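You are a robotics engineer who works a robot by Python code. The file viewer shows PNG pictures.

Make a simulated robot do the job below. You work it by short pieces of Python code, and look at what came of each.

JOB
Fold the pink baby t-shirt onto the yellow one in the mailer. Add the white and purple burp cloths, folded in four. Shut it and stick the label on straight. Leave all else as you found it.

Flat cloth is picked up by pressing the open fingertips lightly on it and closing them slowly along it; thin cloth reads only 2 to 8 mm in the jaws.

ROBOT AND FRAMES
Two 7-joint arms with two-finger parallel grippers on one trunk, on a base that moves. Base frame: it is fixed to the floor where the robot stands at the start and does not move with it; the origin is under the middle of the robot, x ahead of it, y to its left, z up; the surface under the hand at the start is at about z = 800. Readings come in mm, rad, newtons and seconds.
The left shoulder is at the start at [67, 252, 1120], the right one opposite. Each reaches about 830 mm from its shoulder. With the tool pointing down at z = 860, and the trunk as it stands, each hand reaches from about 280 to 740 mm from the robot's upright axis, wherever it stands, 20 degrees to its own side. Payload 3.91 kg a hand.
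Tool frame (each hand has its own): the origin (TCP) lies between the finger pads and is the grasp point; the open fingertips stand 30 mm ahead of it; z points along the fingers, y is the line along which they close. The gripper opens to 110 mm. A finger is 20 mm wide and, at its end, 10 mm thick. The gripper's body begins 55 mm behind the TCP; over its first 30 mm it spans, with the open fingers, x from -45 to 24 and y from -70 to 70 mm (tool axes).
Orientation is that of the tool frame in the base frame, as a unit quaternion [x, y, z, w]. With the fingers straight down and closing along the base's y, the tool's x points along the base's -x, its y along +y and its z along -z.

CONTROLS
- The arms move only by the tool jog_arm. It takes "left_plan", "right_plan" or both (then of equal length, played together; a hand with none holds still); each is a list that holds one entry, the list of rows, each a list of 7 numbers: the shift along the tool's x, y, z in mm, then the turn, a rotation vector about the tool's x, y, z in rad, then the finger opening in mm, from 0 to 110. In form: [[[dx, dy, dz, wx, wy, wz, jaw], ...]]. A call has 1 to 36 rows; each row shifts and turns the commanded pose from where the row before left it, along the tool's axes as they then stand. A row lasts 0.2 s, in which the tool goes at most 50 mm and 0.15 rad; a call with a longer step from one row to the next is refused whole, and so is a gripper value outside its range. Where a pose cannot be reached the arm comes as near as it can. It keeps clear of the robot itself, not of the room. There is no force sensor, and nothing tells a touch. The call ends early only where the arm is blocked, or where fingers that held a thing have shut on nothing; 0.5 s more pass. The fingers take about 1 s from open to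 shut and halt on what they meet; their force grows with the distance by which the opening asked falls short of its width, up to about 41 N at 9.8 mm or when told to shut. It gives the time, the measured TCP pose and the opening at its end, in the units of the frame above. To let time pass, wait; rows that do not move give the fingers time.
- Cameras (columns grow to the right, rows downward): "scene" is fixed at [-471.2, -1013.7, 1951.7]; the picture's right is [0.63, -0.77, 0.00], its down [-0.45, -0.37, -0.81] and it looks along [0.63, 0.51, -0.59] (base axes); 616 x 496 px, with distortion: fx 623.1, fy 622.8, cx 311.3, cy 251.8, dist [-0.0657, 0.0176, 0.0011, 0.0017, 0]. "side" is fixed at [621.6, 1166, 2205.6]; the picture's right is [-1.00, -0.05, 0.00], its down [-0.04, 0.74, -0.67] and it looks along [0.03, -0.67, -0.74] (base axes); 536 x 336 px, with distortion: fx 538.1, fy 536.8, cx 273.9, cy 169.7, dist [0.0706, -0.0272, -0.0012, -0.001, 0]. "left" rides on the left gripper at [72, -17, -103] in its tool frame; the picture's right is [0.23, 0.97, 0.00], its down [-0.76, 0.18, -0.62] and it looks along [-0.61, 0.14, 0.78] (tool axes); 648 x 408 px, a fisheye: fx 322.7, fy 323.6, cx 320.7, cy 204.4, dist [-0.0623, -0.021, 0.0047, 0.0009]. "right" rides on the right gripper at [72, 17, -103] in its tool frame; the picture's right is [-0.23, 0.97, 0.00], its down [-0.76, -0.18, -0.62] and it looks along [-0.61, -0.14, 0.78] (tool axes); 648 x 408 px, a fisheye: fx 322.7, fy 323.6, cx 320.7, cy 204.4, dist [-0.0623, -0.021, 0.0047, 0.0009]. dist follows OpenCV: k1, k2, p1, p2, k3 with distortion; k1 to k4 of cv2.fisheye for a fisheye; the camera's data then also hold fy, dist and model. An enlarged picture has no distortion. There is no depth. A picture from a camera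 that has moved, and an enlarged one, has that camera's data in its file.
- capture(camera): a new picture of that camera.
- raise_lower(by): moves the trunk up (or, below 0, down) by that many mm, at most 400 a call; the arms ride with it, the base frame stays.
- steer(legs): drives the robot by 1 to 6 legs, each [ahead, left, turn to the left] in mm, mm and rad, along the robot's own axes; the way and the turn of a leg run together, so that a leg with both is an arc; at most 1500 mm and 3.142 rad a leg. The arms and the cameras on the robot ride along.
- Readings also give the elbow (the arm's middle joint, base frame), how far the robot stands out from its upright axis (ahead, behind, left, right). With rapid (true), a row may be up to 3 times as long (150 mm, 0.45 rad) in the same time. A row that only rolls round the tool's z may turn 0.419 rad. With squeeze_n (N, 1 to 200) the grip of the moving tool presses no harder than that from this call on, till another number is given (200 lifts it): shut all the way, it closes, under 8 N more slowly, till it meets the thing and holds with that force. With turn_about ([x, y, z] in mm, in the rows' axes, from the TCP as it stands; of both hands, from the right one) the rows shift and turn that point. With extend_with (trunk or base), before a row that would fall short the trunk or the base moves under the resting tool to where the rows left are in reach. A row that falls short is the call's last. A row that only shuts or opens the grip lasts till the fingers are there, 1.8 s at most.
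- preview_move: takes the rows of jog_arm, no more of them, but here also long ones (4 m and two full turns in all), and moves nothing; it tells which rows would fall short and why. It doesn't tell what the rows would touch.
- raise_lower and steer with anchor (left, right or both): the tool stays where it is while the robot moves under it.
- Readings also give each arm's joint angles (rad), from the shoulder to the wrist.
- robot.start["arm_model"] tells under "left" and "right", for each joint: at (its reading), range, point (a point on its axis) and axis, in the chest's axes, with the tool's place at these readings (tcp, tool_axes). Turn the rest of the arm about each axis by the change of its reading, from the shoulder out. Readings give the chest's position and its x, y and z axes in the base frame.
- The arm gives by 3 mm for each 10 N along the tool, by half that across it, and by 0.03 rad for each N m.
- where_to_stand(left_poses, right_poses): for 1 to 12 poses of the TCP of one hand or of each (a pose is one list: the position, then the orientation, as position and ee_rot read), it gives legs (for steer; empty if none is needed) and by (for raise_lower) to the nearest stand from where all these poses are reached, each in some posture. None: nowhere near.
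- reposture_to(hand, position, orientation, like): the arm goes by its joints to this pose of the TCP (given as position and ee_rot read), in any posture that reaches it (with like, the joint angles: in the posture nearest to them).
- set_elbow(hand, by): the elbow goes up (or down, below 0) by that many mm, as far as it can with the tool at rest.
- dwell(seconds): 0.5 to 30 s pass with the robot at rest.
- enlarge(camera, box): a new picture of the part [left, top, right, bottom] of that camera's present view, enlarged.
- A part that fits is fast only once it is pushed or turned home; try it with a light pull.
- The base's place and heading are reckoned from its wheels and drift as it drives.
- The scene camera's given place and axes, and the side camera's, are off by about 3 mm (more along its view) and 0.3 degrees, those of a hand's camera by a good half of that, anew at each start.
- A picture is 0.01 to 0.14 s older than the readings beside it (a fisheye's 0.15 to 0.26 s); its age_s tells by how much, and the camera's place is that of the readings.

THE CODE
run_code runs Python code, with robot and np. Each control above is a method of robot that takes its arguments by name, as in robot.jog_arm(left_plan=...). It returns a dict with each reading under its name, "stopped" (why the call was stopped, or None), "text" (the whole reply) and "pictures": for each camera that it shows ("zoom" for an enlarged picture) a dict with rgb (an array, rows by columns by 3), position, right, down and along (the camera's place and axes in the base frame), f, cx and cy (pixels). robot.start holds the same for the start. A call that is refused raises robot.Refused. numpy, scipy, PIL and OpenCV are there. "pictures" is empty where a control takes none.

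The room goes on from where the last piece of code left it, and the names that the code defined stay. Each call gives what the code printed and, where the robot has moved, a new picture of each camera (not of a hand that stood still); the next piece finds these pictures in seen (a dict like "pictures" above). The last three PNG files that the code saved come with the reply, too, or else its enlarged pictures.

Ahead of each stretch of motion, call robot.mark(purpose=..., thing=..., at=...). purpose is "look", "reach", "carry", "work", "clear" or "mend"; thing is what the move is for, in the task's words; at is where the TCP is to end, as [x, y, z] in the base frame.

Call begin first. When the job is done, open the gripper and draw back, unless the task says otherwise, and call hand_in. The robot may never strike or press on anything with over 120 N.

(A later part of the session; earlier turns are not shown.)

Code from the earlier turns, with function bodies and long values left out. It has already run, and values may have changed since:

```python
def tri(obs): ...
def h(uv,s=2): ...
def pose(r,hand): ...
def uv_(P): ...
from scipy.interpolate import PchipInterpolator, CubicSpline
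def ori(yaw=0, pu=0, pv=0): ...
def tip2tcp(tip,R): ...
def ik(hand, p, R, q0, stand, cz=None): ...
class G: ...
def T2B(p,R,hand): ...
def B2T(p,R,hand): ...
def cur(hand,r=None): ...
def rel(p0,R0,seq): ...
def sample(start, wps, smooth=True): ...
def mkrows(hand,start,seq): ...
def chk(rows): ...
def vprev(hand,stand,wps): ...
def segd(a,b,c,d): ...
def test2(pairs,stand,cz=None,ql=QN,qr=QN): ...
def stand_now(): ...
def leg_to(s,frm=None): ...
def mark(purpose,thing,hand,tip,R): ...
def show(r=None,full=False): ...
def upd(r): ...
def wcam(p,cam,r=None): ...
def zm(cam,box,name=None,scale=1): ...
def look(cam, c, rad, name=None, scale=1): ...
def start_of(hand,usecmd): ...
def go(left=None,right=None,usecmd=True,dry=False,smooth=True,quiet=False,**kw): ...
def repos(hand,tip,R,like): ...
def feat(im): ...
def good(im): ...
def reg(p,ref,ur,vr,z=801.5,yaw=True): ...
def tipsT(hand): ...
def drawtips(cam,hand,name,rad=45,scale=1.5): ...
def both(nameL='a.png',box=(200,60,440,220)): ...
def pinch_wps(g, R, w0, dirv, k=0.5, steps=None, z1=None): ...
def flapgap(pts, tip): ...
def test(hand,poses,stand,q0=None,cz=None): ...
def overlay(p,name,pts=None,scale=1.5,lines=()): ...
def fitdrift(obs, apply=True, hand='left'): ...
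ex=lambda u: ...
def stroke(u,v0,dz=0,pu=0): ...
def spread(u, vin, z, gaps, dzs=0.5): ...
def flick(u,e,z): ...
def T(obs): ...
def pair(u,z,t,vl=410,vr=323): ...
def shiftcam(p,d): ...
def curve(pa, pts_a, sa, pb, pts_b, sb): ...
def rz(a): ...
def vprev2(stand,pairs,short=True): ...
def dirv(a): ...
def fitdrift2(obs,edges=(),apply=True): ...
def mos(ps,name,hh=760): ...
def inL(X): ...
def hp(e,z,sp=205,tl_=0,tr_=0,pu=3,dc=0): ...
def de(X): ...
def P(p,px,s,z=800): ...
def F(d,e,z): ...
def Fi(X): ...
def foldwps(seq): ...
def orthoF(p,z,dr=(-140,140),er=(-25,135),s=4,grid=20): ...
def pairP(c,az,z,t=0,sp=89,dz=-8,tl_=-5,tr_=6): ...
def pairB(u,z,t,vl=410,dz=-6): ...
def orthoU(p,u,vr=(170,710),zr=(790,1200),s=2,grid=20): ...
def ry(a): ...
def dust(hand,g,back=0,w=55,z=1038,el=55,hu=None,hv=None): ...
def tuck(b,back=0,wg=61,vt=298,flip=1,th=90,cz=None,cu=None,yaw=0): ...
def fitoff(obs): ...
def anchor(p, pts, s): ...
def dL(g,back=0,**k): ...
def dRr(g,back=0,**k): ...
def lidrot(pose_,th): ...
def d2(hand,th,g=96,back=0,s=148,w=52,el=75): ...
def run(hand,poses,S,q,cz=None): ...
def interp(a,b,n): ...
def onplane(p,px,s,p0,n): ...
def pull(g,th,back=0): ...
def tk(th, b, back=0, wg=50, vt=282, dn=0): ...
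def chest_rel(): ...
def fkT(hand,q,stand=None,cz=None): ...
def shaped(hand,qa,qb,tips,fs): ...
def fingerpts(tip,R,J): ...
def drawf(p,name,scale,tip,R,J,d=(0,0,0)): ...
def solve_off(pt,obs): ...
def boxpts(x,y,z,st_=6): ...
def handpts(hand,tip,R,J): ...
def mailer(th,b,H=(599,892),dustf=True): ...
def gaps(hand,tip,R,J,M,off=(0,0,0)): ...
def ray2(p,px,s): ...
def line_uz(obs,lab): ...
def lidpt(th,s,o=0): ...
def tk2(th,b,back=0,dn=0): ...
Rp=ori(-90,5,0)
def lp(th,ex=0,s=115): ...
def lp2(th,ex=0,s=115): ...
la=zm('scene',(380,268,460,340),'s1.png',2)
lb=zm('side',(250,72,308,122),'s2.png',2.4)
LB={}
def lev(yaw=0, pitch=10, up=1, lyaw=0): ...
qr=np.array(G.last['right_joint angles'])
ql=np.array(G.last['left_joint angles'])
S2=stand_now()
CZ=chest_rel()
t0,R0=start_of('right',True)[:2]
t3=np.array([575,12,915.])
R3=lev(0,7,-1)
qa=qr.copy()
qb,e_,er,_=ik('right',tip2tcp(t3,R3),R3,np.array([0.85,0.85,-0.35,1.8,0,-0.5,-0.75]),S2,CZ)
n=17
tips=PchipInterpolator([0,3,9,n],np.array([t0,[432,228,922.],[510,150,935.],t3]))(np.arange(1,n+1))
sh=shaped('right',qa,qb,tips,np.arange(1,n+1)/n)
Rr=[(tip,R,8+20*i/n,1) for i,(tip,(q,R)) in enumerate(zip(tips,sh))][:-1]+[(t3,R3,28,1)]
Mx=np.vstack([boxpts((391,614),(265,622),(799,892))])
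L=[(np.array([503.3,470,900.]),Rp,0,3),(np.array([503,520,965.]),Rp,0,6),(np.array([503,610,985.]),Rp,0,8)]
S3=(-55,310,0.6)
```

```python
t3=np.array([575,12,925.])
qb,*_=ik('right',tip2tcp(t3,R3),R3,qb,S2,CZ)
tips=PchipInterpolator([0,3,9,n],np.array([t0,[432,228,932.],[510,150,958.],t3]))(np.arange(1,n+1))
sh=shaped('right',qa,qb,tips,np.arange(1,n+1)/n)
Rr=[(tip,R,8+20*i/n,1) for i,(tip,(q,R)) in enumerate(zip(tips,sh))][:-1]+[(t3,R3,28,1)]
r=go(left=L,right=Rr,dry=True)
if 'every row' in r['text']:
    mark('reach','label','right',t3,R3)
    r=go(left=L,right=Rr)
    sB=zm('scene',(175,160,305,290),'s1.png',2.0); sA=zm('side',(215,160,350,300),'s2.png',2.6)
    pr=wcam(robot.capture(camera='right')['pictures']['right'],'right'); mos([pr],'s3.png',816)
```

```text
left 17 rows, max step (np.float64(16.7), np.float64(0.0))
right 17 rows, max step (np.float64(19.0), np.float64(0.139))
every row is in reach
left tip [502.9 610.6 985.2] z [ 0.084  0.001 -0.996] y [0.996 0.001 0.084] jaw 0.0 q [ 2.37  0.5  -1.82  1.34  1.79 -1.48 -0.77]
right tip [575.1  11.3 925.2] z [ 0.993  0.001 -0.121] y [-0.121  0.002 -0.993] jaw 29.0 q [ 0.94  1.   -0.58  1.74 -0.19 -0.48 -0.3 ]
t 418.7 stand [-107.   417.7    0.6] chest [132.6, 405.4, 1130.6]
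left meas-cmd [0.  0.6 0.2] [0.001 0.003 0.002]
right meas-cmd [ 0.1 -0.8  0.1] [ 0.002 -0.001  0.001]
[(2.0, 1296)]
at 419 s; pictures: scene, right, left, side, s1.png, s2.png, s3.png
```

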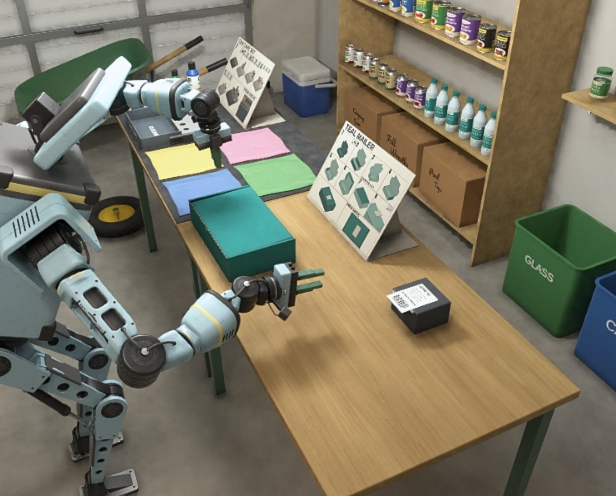

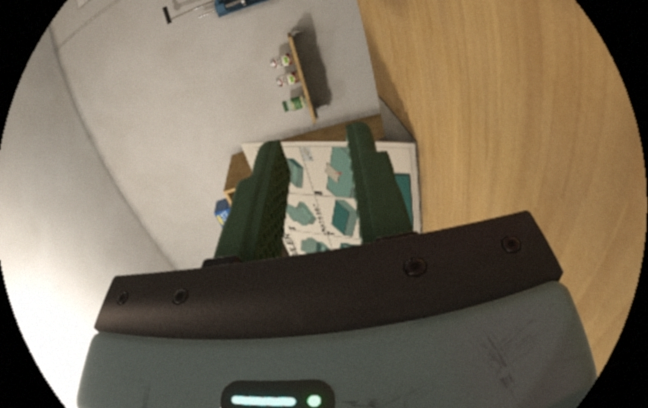

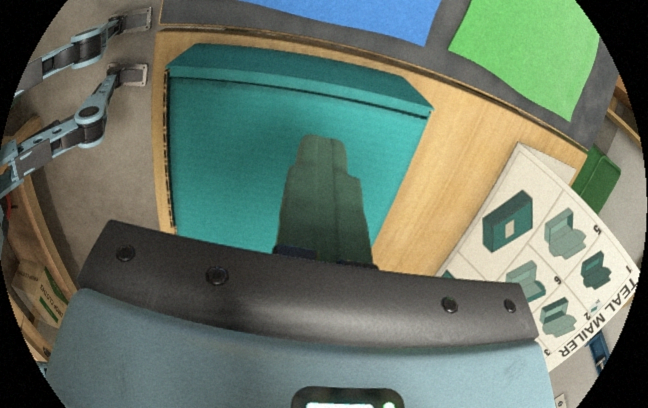

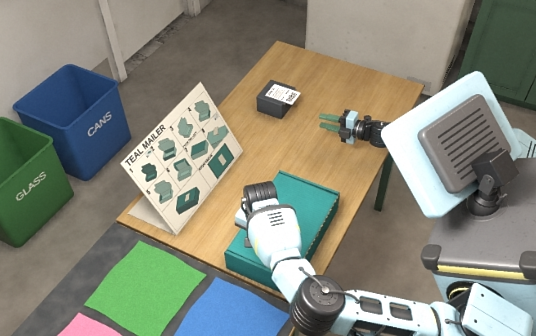

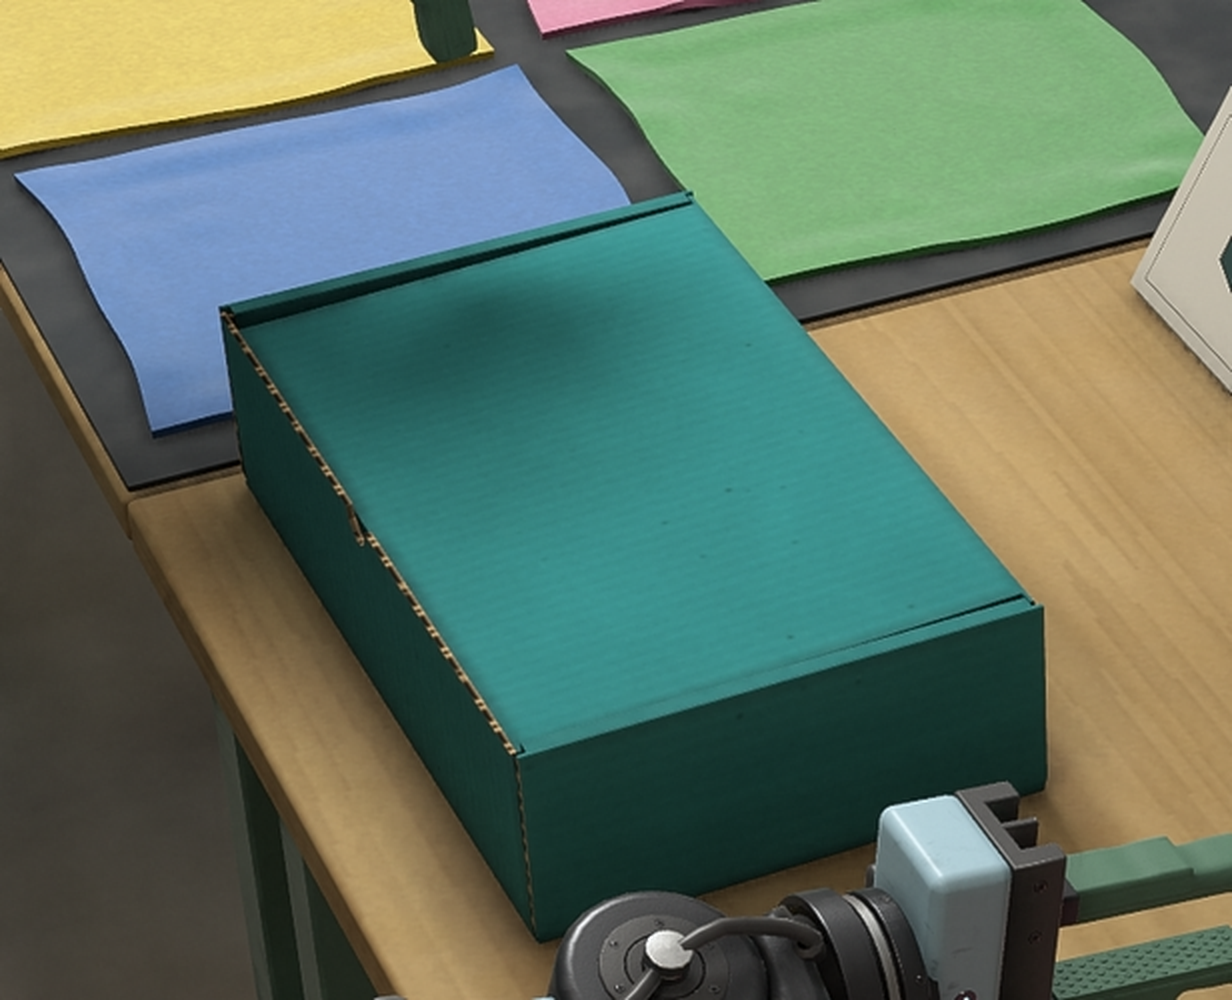

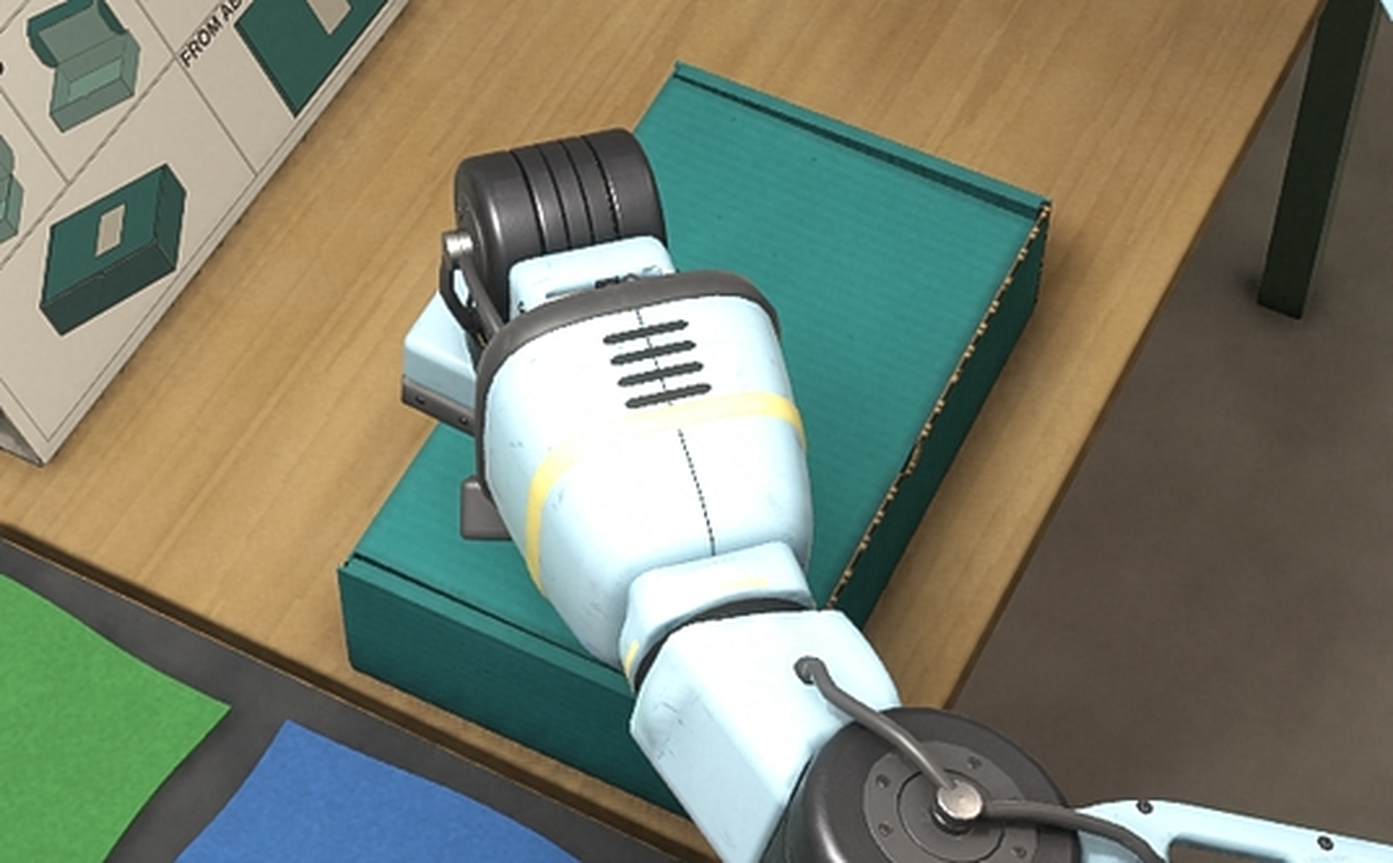

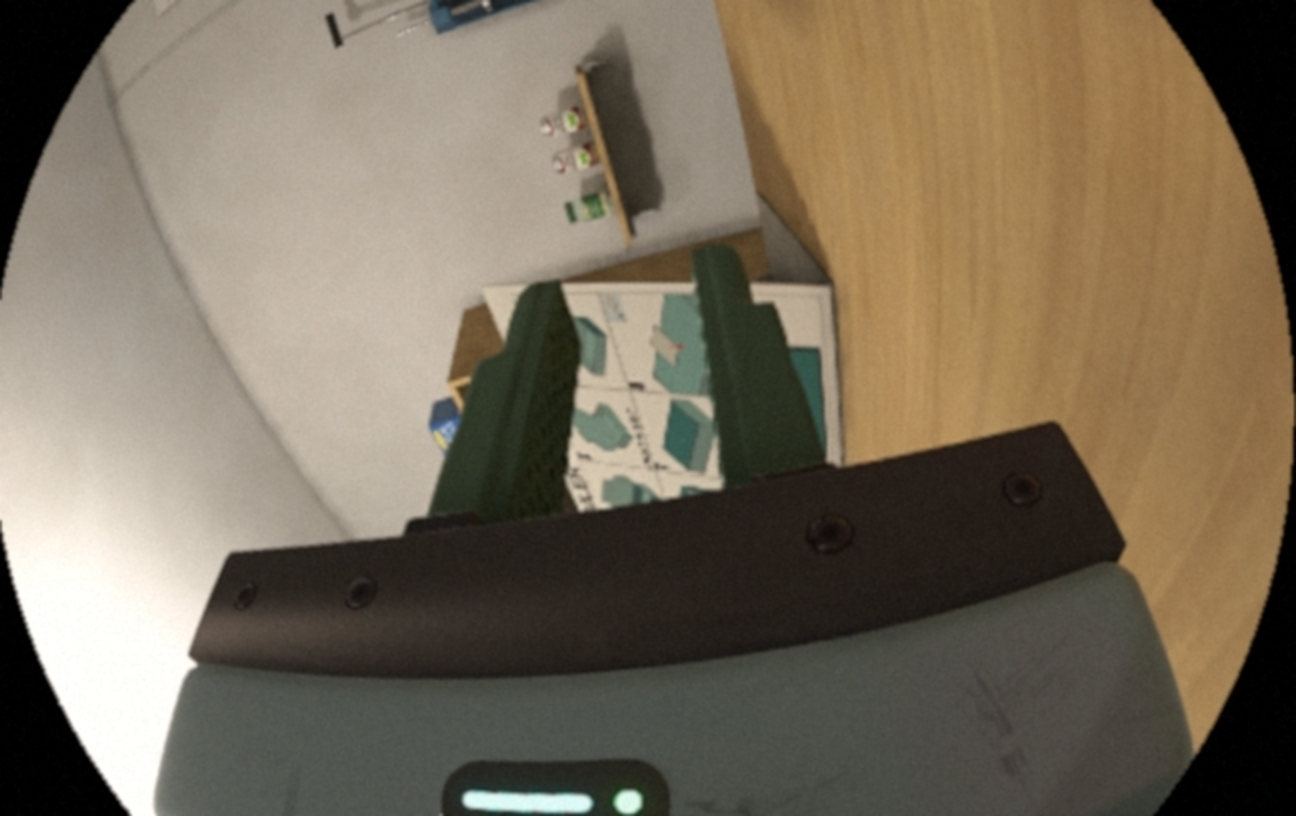

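```python
mark('reach','label','right',np.array([627,-96,925.]),R3)
r=upd(robot.steer(legs=[leg_to(S3)])); G.cmd={k:(*pose(r,k),v[2]) for k,v in G.cmd.items()}; print(r['stopped']); show(r)
tip,R=cur('right')[:2]; J=r['right_grip_width']
z1=look('side',(tip[0]+20,tip[1],tip[2]-10),60); z2=look('scene',(tip[0]+20,tip[1],tip[2]-10),60)
drawf(z1,'s1.png',2,tip,R,J); drawf(z2,'s2.png',1.6,tip,R,J)
pr=wcam(robot.capture(camera='right')['pictures']['right'],'right'); overlay(pr,'s3.png',['lab_fl','lab_fr','lab_nl','lab_nr'],2)
```

```text
None
left tip [554.5 505.1 985.3] z [ 0.085  0.001 -0.996] y [0.996 0.006 0.085] jaw 0.0 q [ 2.37  0.5  -1.82  1.34  1.79 -1.48 -0.77]
right tip [629.2 -93.8 925.8] z [ 0.993  0.006 -0.119] y [-0.119 -0.001 -0.993] jaw 29.0 q [ 0.94  1.   -0.58  1.74 -0.19 -0.48 -0.3 ]
t 420.4 stand [-59.8 312.6   1.1] chest [133.9, 285.4, 1130.5]
at 420 s; pictures: scene, right, left, side, s1.png, s2.png, s3.png
```

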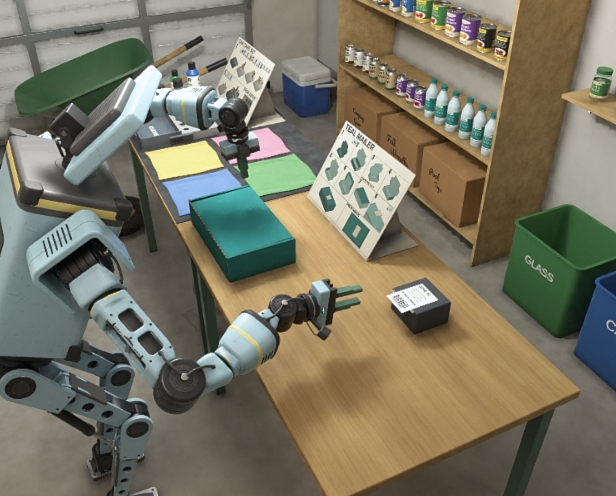

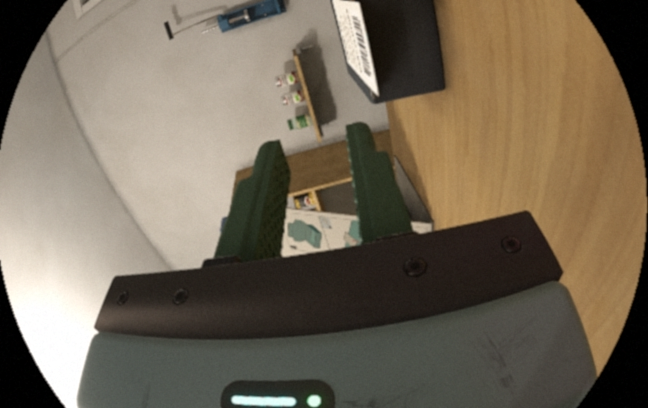

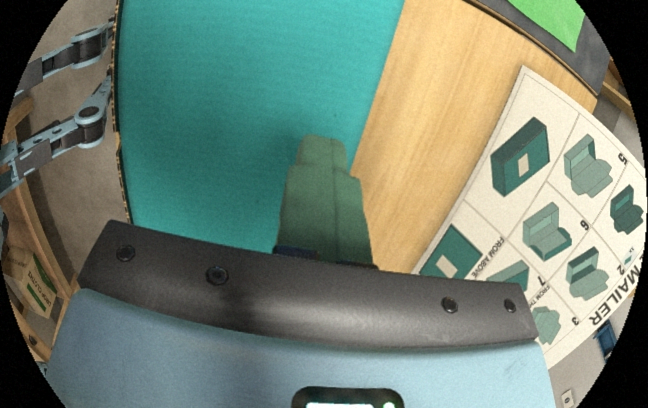

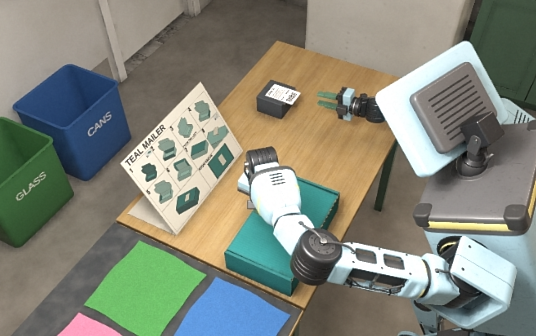

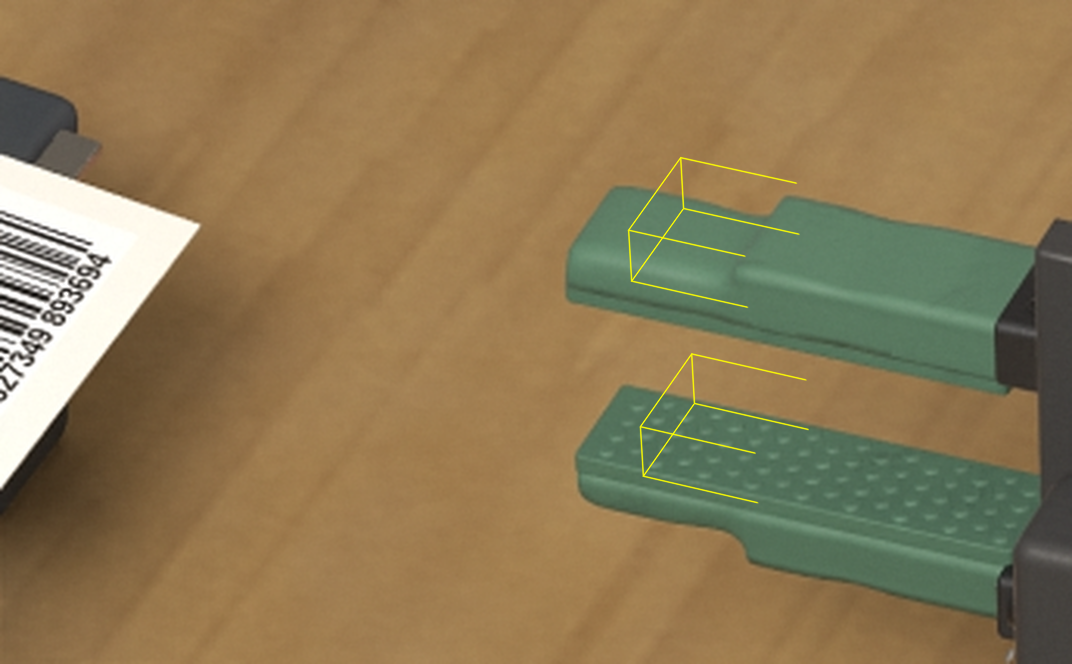

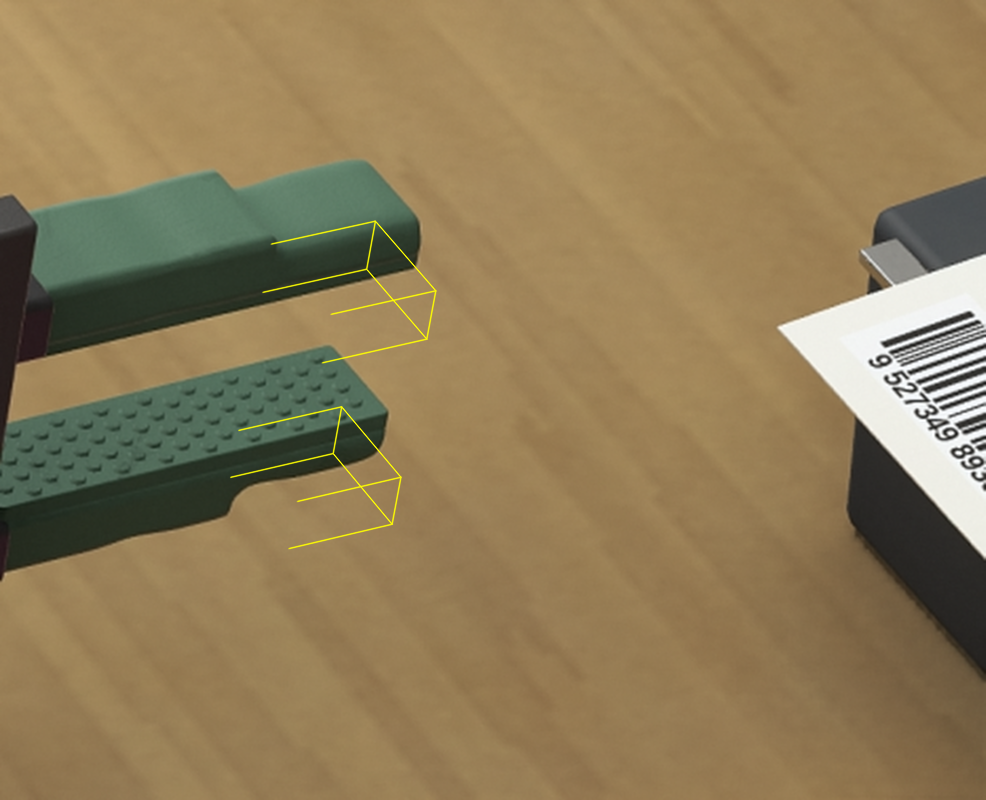

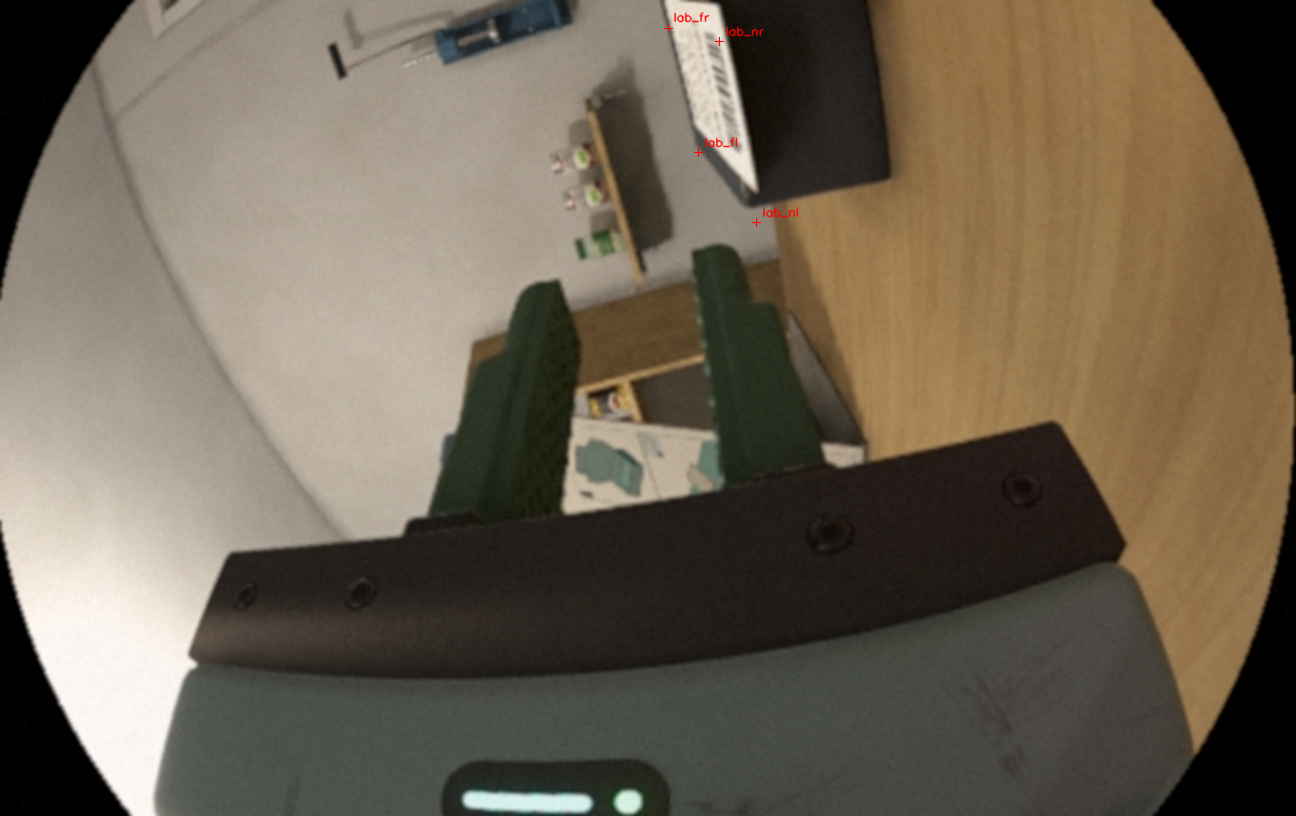

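```python
dR_,res=solve_off(tip,[(z1,2,(-66,25)),(z2,1.6,(-12,-67))]); print(dR_,res)
tg=np.array([729.7+16.5,-99,873.6])-dR_; Rg=lev(0,7,-1); print(tg)
Rr=[(tg+[-55,0,12],Rg,24,4),(tg+[-18,0,2],Rg,20,2),(tg,Rg,18,2)]
r=go(right=Rr,dry=True)
if 'every row' in r['text']:
    mark('reach','label','right',tg,Rg)
    r=go(right=Rr)
    tip,R=cur('right')[:2]; J=r['right_grip_width']
    z1=look('side',(750,-99,874),55); z2=look('scene',(750,-99,874),55)
    drawf(z1,'s1.png',2,tip,R,J,dR_); drawf(z2,'s2.png',1.6,tip,R,J,dR_)
    zr=zm('right',(220,0,420,220),'s3.png',1.5)
```

```text
[ 5.4 13.4  2.6] [ 1.1  1.   1.2 -0.9]
[ 740.8 -112.4  871. ]
right 8 rows, max step (np.float64(20.5), np.float64(0.002))
every row is in reach
left tip [555.1 503.8 984.9] z [ 0.084  0.002 -0.996] y [0.996 0.006 0.084] jaw 0.0 q [ 2.37  0.5  -1.82  1.34  1.79 -1.48 -0.77]
right tip [ 742.1 -112.3  870.5] z [ 0.993 -0.001 -0.121] y [-0.121 -0.    -0.993] jaw 19.0 q [ 1.23  0.67 -0.66  1.07 -0.29 -0.15 -0.38]
t 422.3 stand [-59.5 312.2   1.1] chest [134.2, 284.4, 1130.5]
right meas-cmd [ 1.3  0.1 -0.6] [-0.    -0.001 -0.001]
at 422 s; pictures: scene, right, side, s1.png, s2.png, s3.png
```

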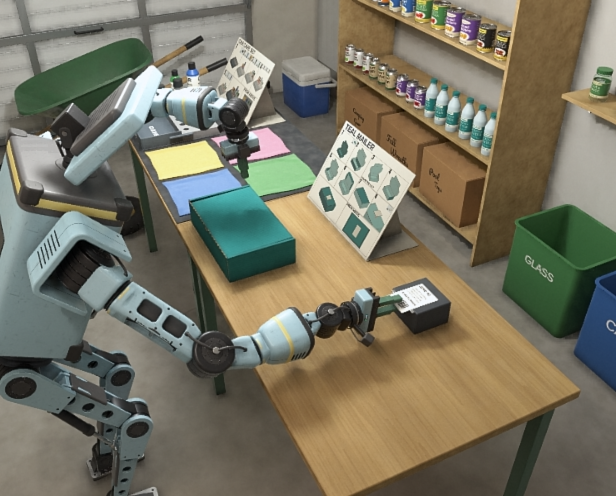

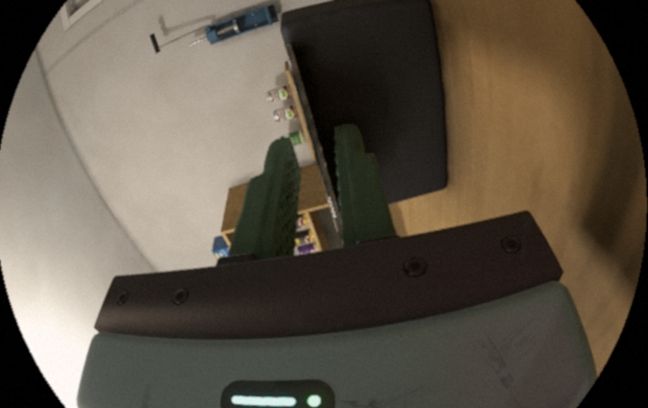

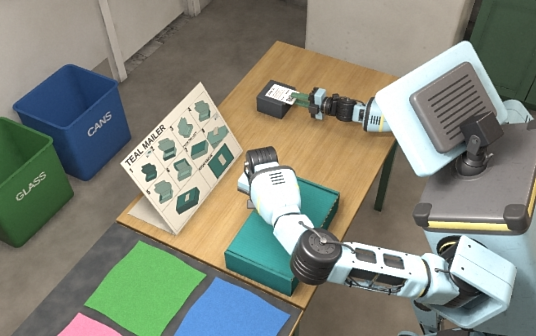

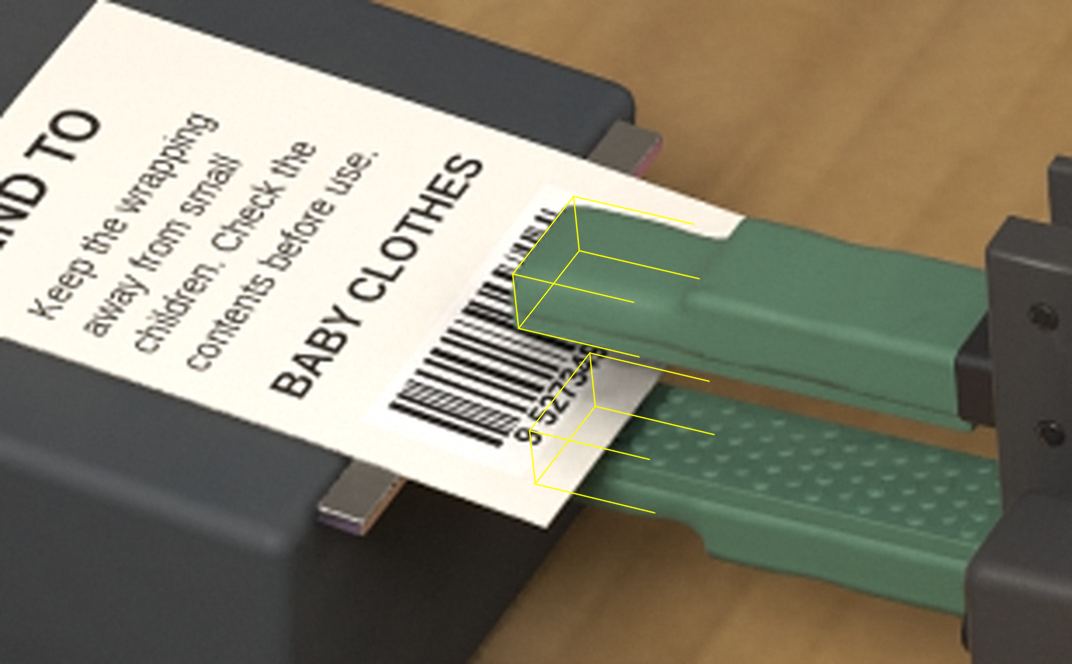

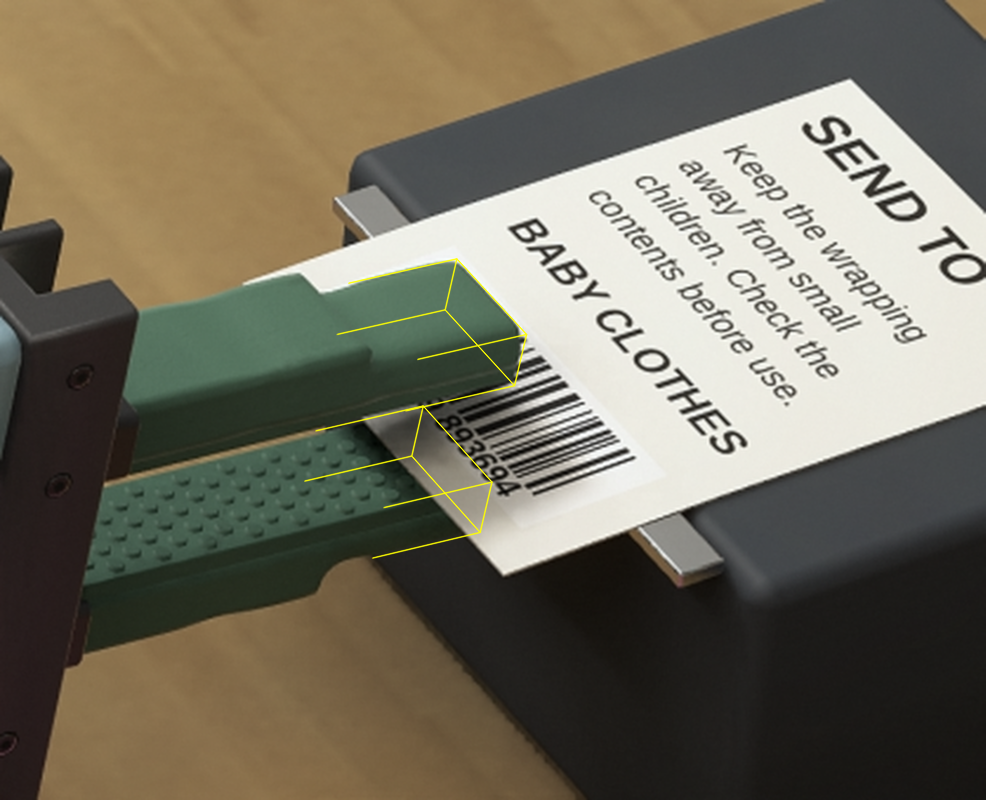

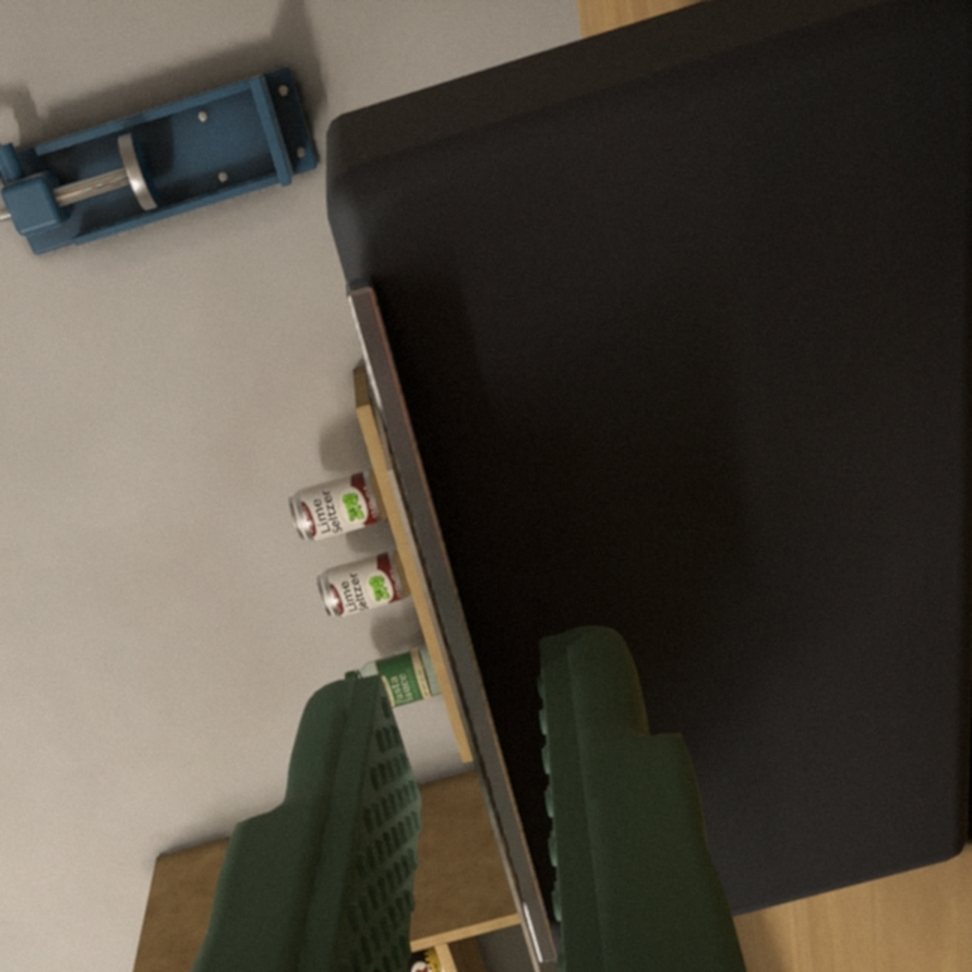

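```python
mark('reach','label','right',tg,Rg)
r=go(right=[(tg,Rg,0,1)],squeeze_n=20,quiet=True); print(r['right_grip_width'],r['stopped'])
z0=look('scene',(790,-99,874),75,'s1.png',1.4)
t2=tg+[-8,0,12]
mark('work','label','right',t2,Rg)
r=go(right=[(t2,Rg,0,4)])
z2=look('scene',(790,-99,874),75,'s2.png',1.6); zr=zm('right',(220,0,420,220),'s3.png',1.3)
```

```text
0.2 None
left tip [554.8 503.8 985.2] z [ 0.084  0.002 -0.996] y [0.996 0.006 0.084] jaw 0.0 q [ 2.37  0.5  -1.82  1.34  1.79 -1.48 -0.77]
right tip [ 732.6 -113.7  882.1] z [ 0.993 -0.002 -0.12 ] y [-0.12   0.001 -0.993] jaw 0.0 q [ 1.22  0.72 -0.69  1.15 -0.25 -0.2  -0.37]
t 424.5 stand [-59.5 312.2   1.1] chest [133.9, 284.6, 1130.5]
right meas-cmd [-0.2 -1.2 -1. ] [ 0.001 -0.002 -0.002]
at 424 s; pictures: scene, right, side, s1.png, s2.png, s3.png
```

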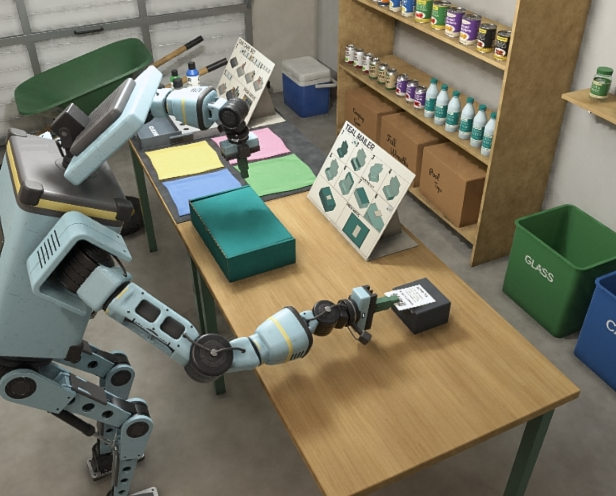

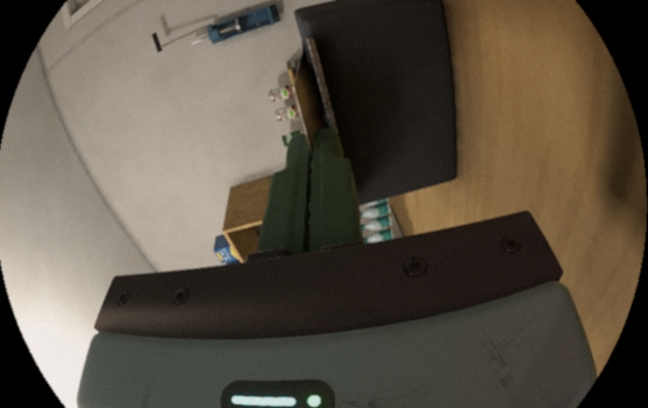

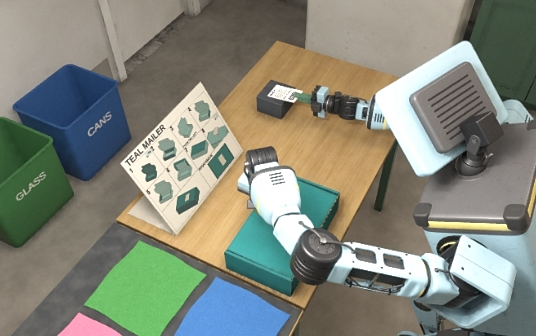

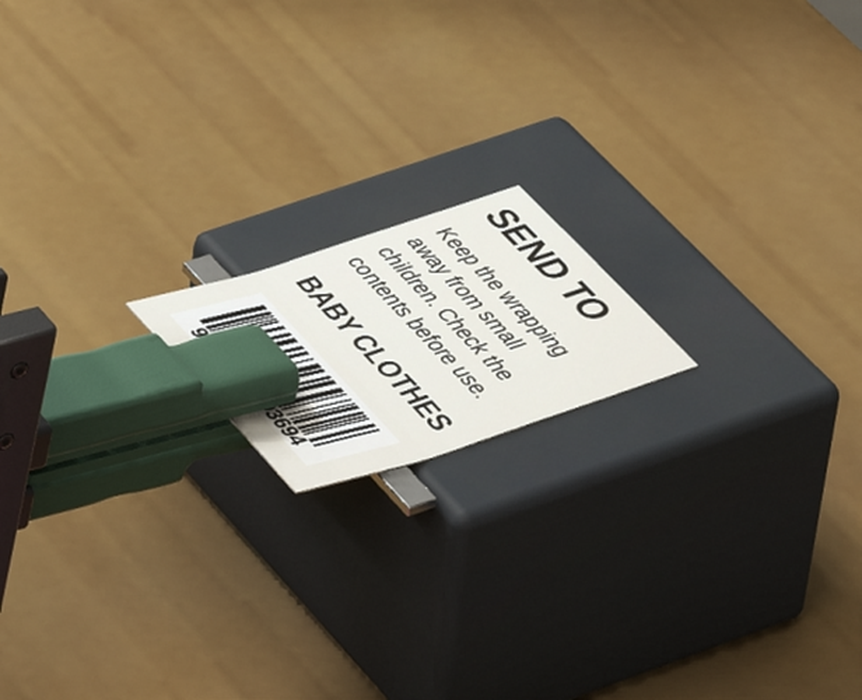

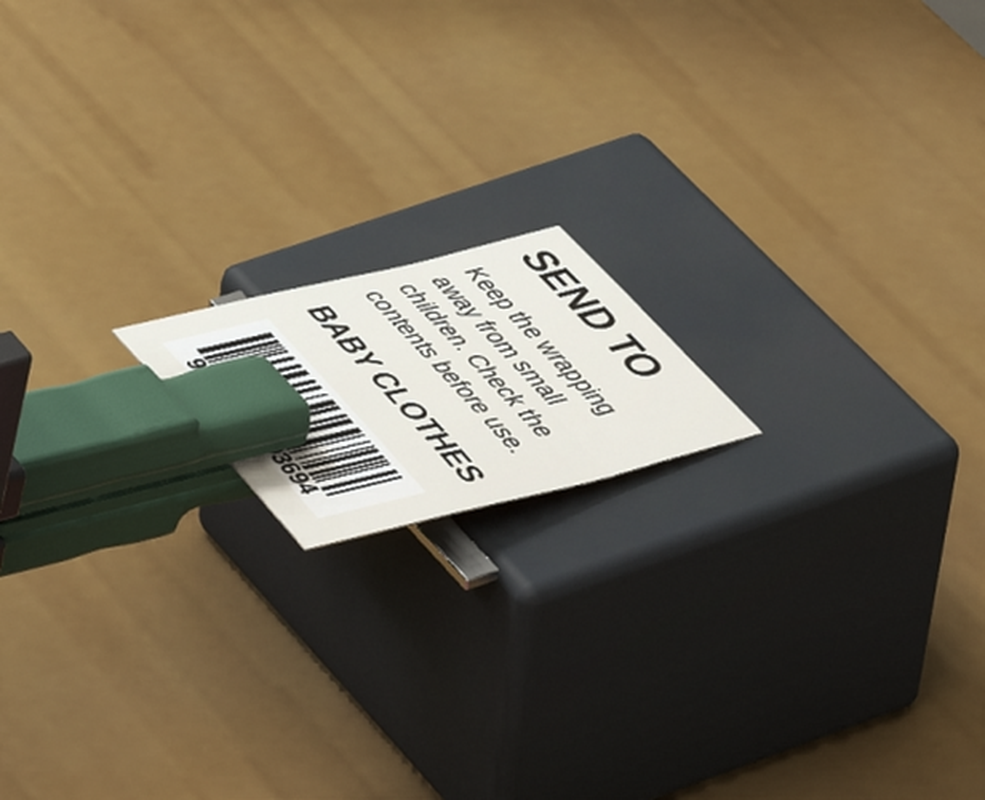

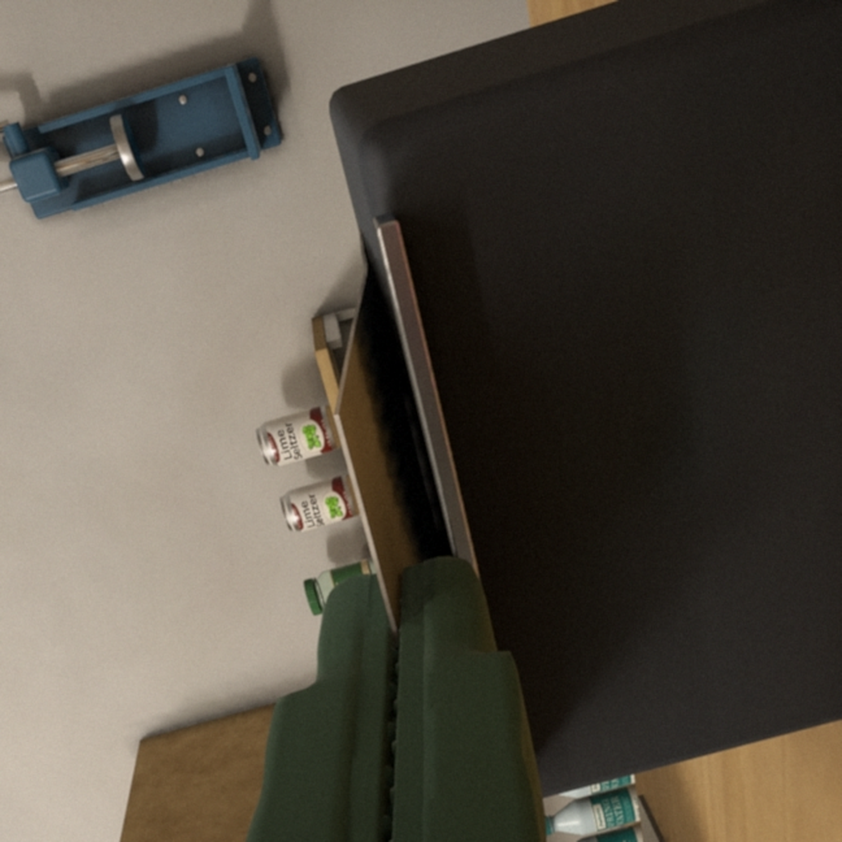

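```python
Rh=lev(0,9,-1,1.0); th_=np.array([456,432,948.])
Rr=[(np.array([716,-108,915.]),Rg,0,3),(np.array([665,0,950.]),Rg,0,4),(np.array([545,250,958.]),lev(0,8,-1,.5),0,8),(th_,Rh,0,8)]
r=go(right=Rr,dry=True)
if 'every row' in r['text']:
    mark('carry','label','right',th_,Rh)
    r=go(right=Rr)
    z1=look('side',(500,443,930),85,'s1.png',2); z2=look('scene',(500,443,930),85,'s2.png',1.8)
    zr=zm('right',(200,0,460,240),'s3.png',1.4)
```

```text
right 23 rows, max step (np.float64(38.4), np.float64(0.002))
every row is in reach
left tip [555.  503.7 985. ] z [ 0.084  0.002 -0.996] y [0.996 0.006 0.084] jaw 0.0 q [ 2.37  0.5  -1.82  1.34  1.79 -1.48 -0.77]
right tip [456.  430.5 948.1] z [ 0.987  0.02  -0.16 ] y [-0.16  -0.004 -0.987] jaw 0.0 q [ 1.13 -0.16 -1.26  1.77 -0.77 -1.61 -0.47]
t 429.5 stand [-59.5 312.2   1.1] chest [134.2, 284.4, 1130.5]
right meas-cmd [-0.  -1.6  0.2] [-0.     0.003  0.003]
at 429 s; pictures: scene, right, side, s1.png, s2.png, s3.png
```

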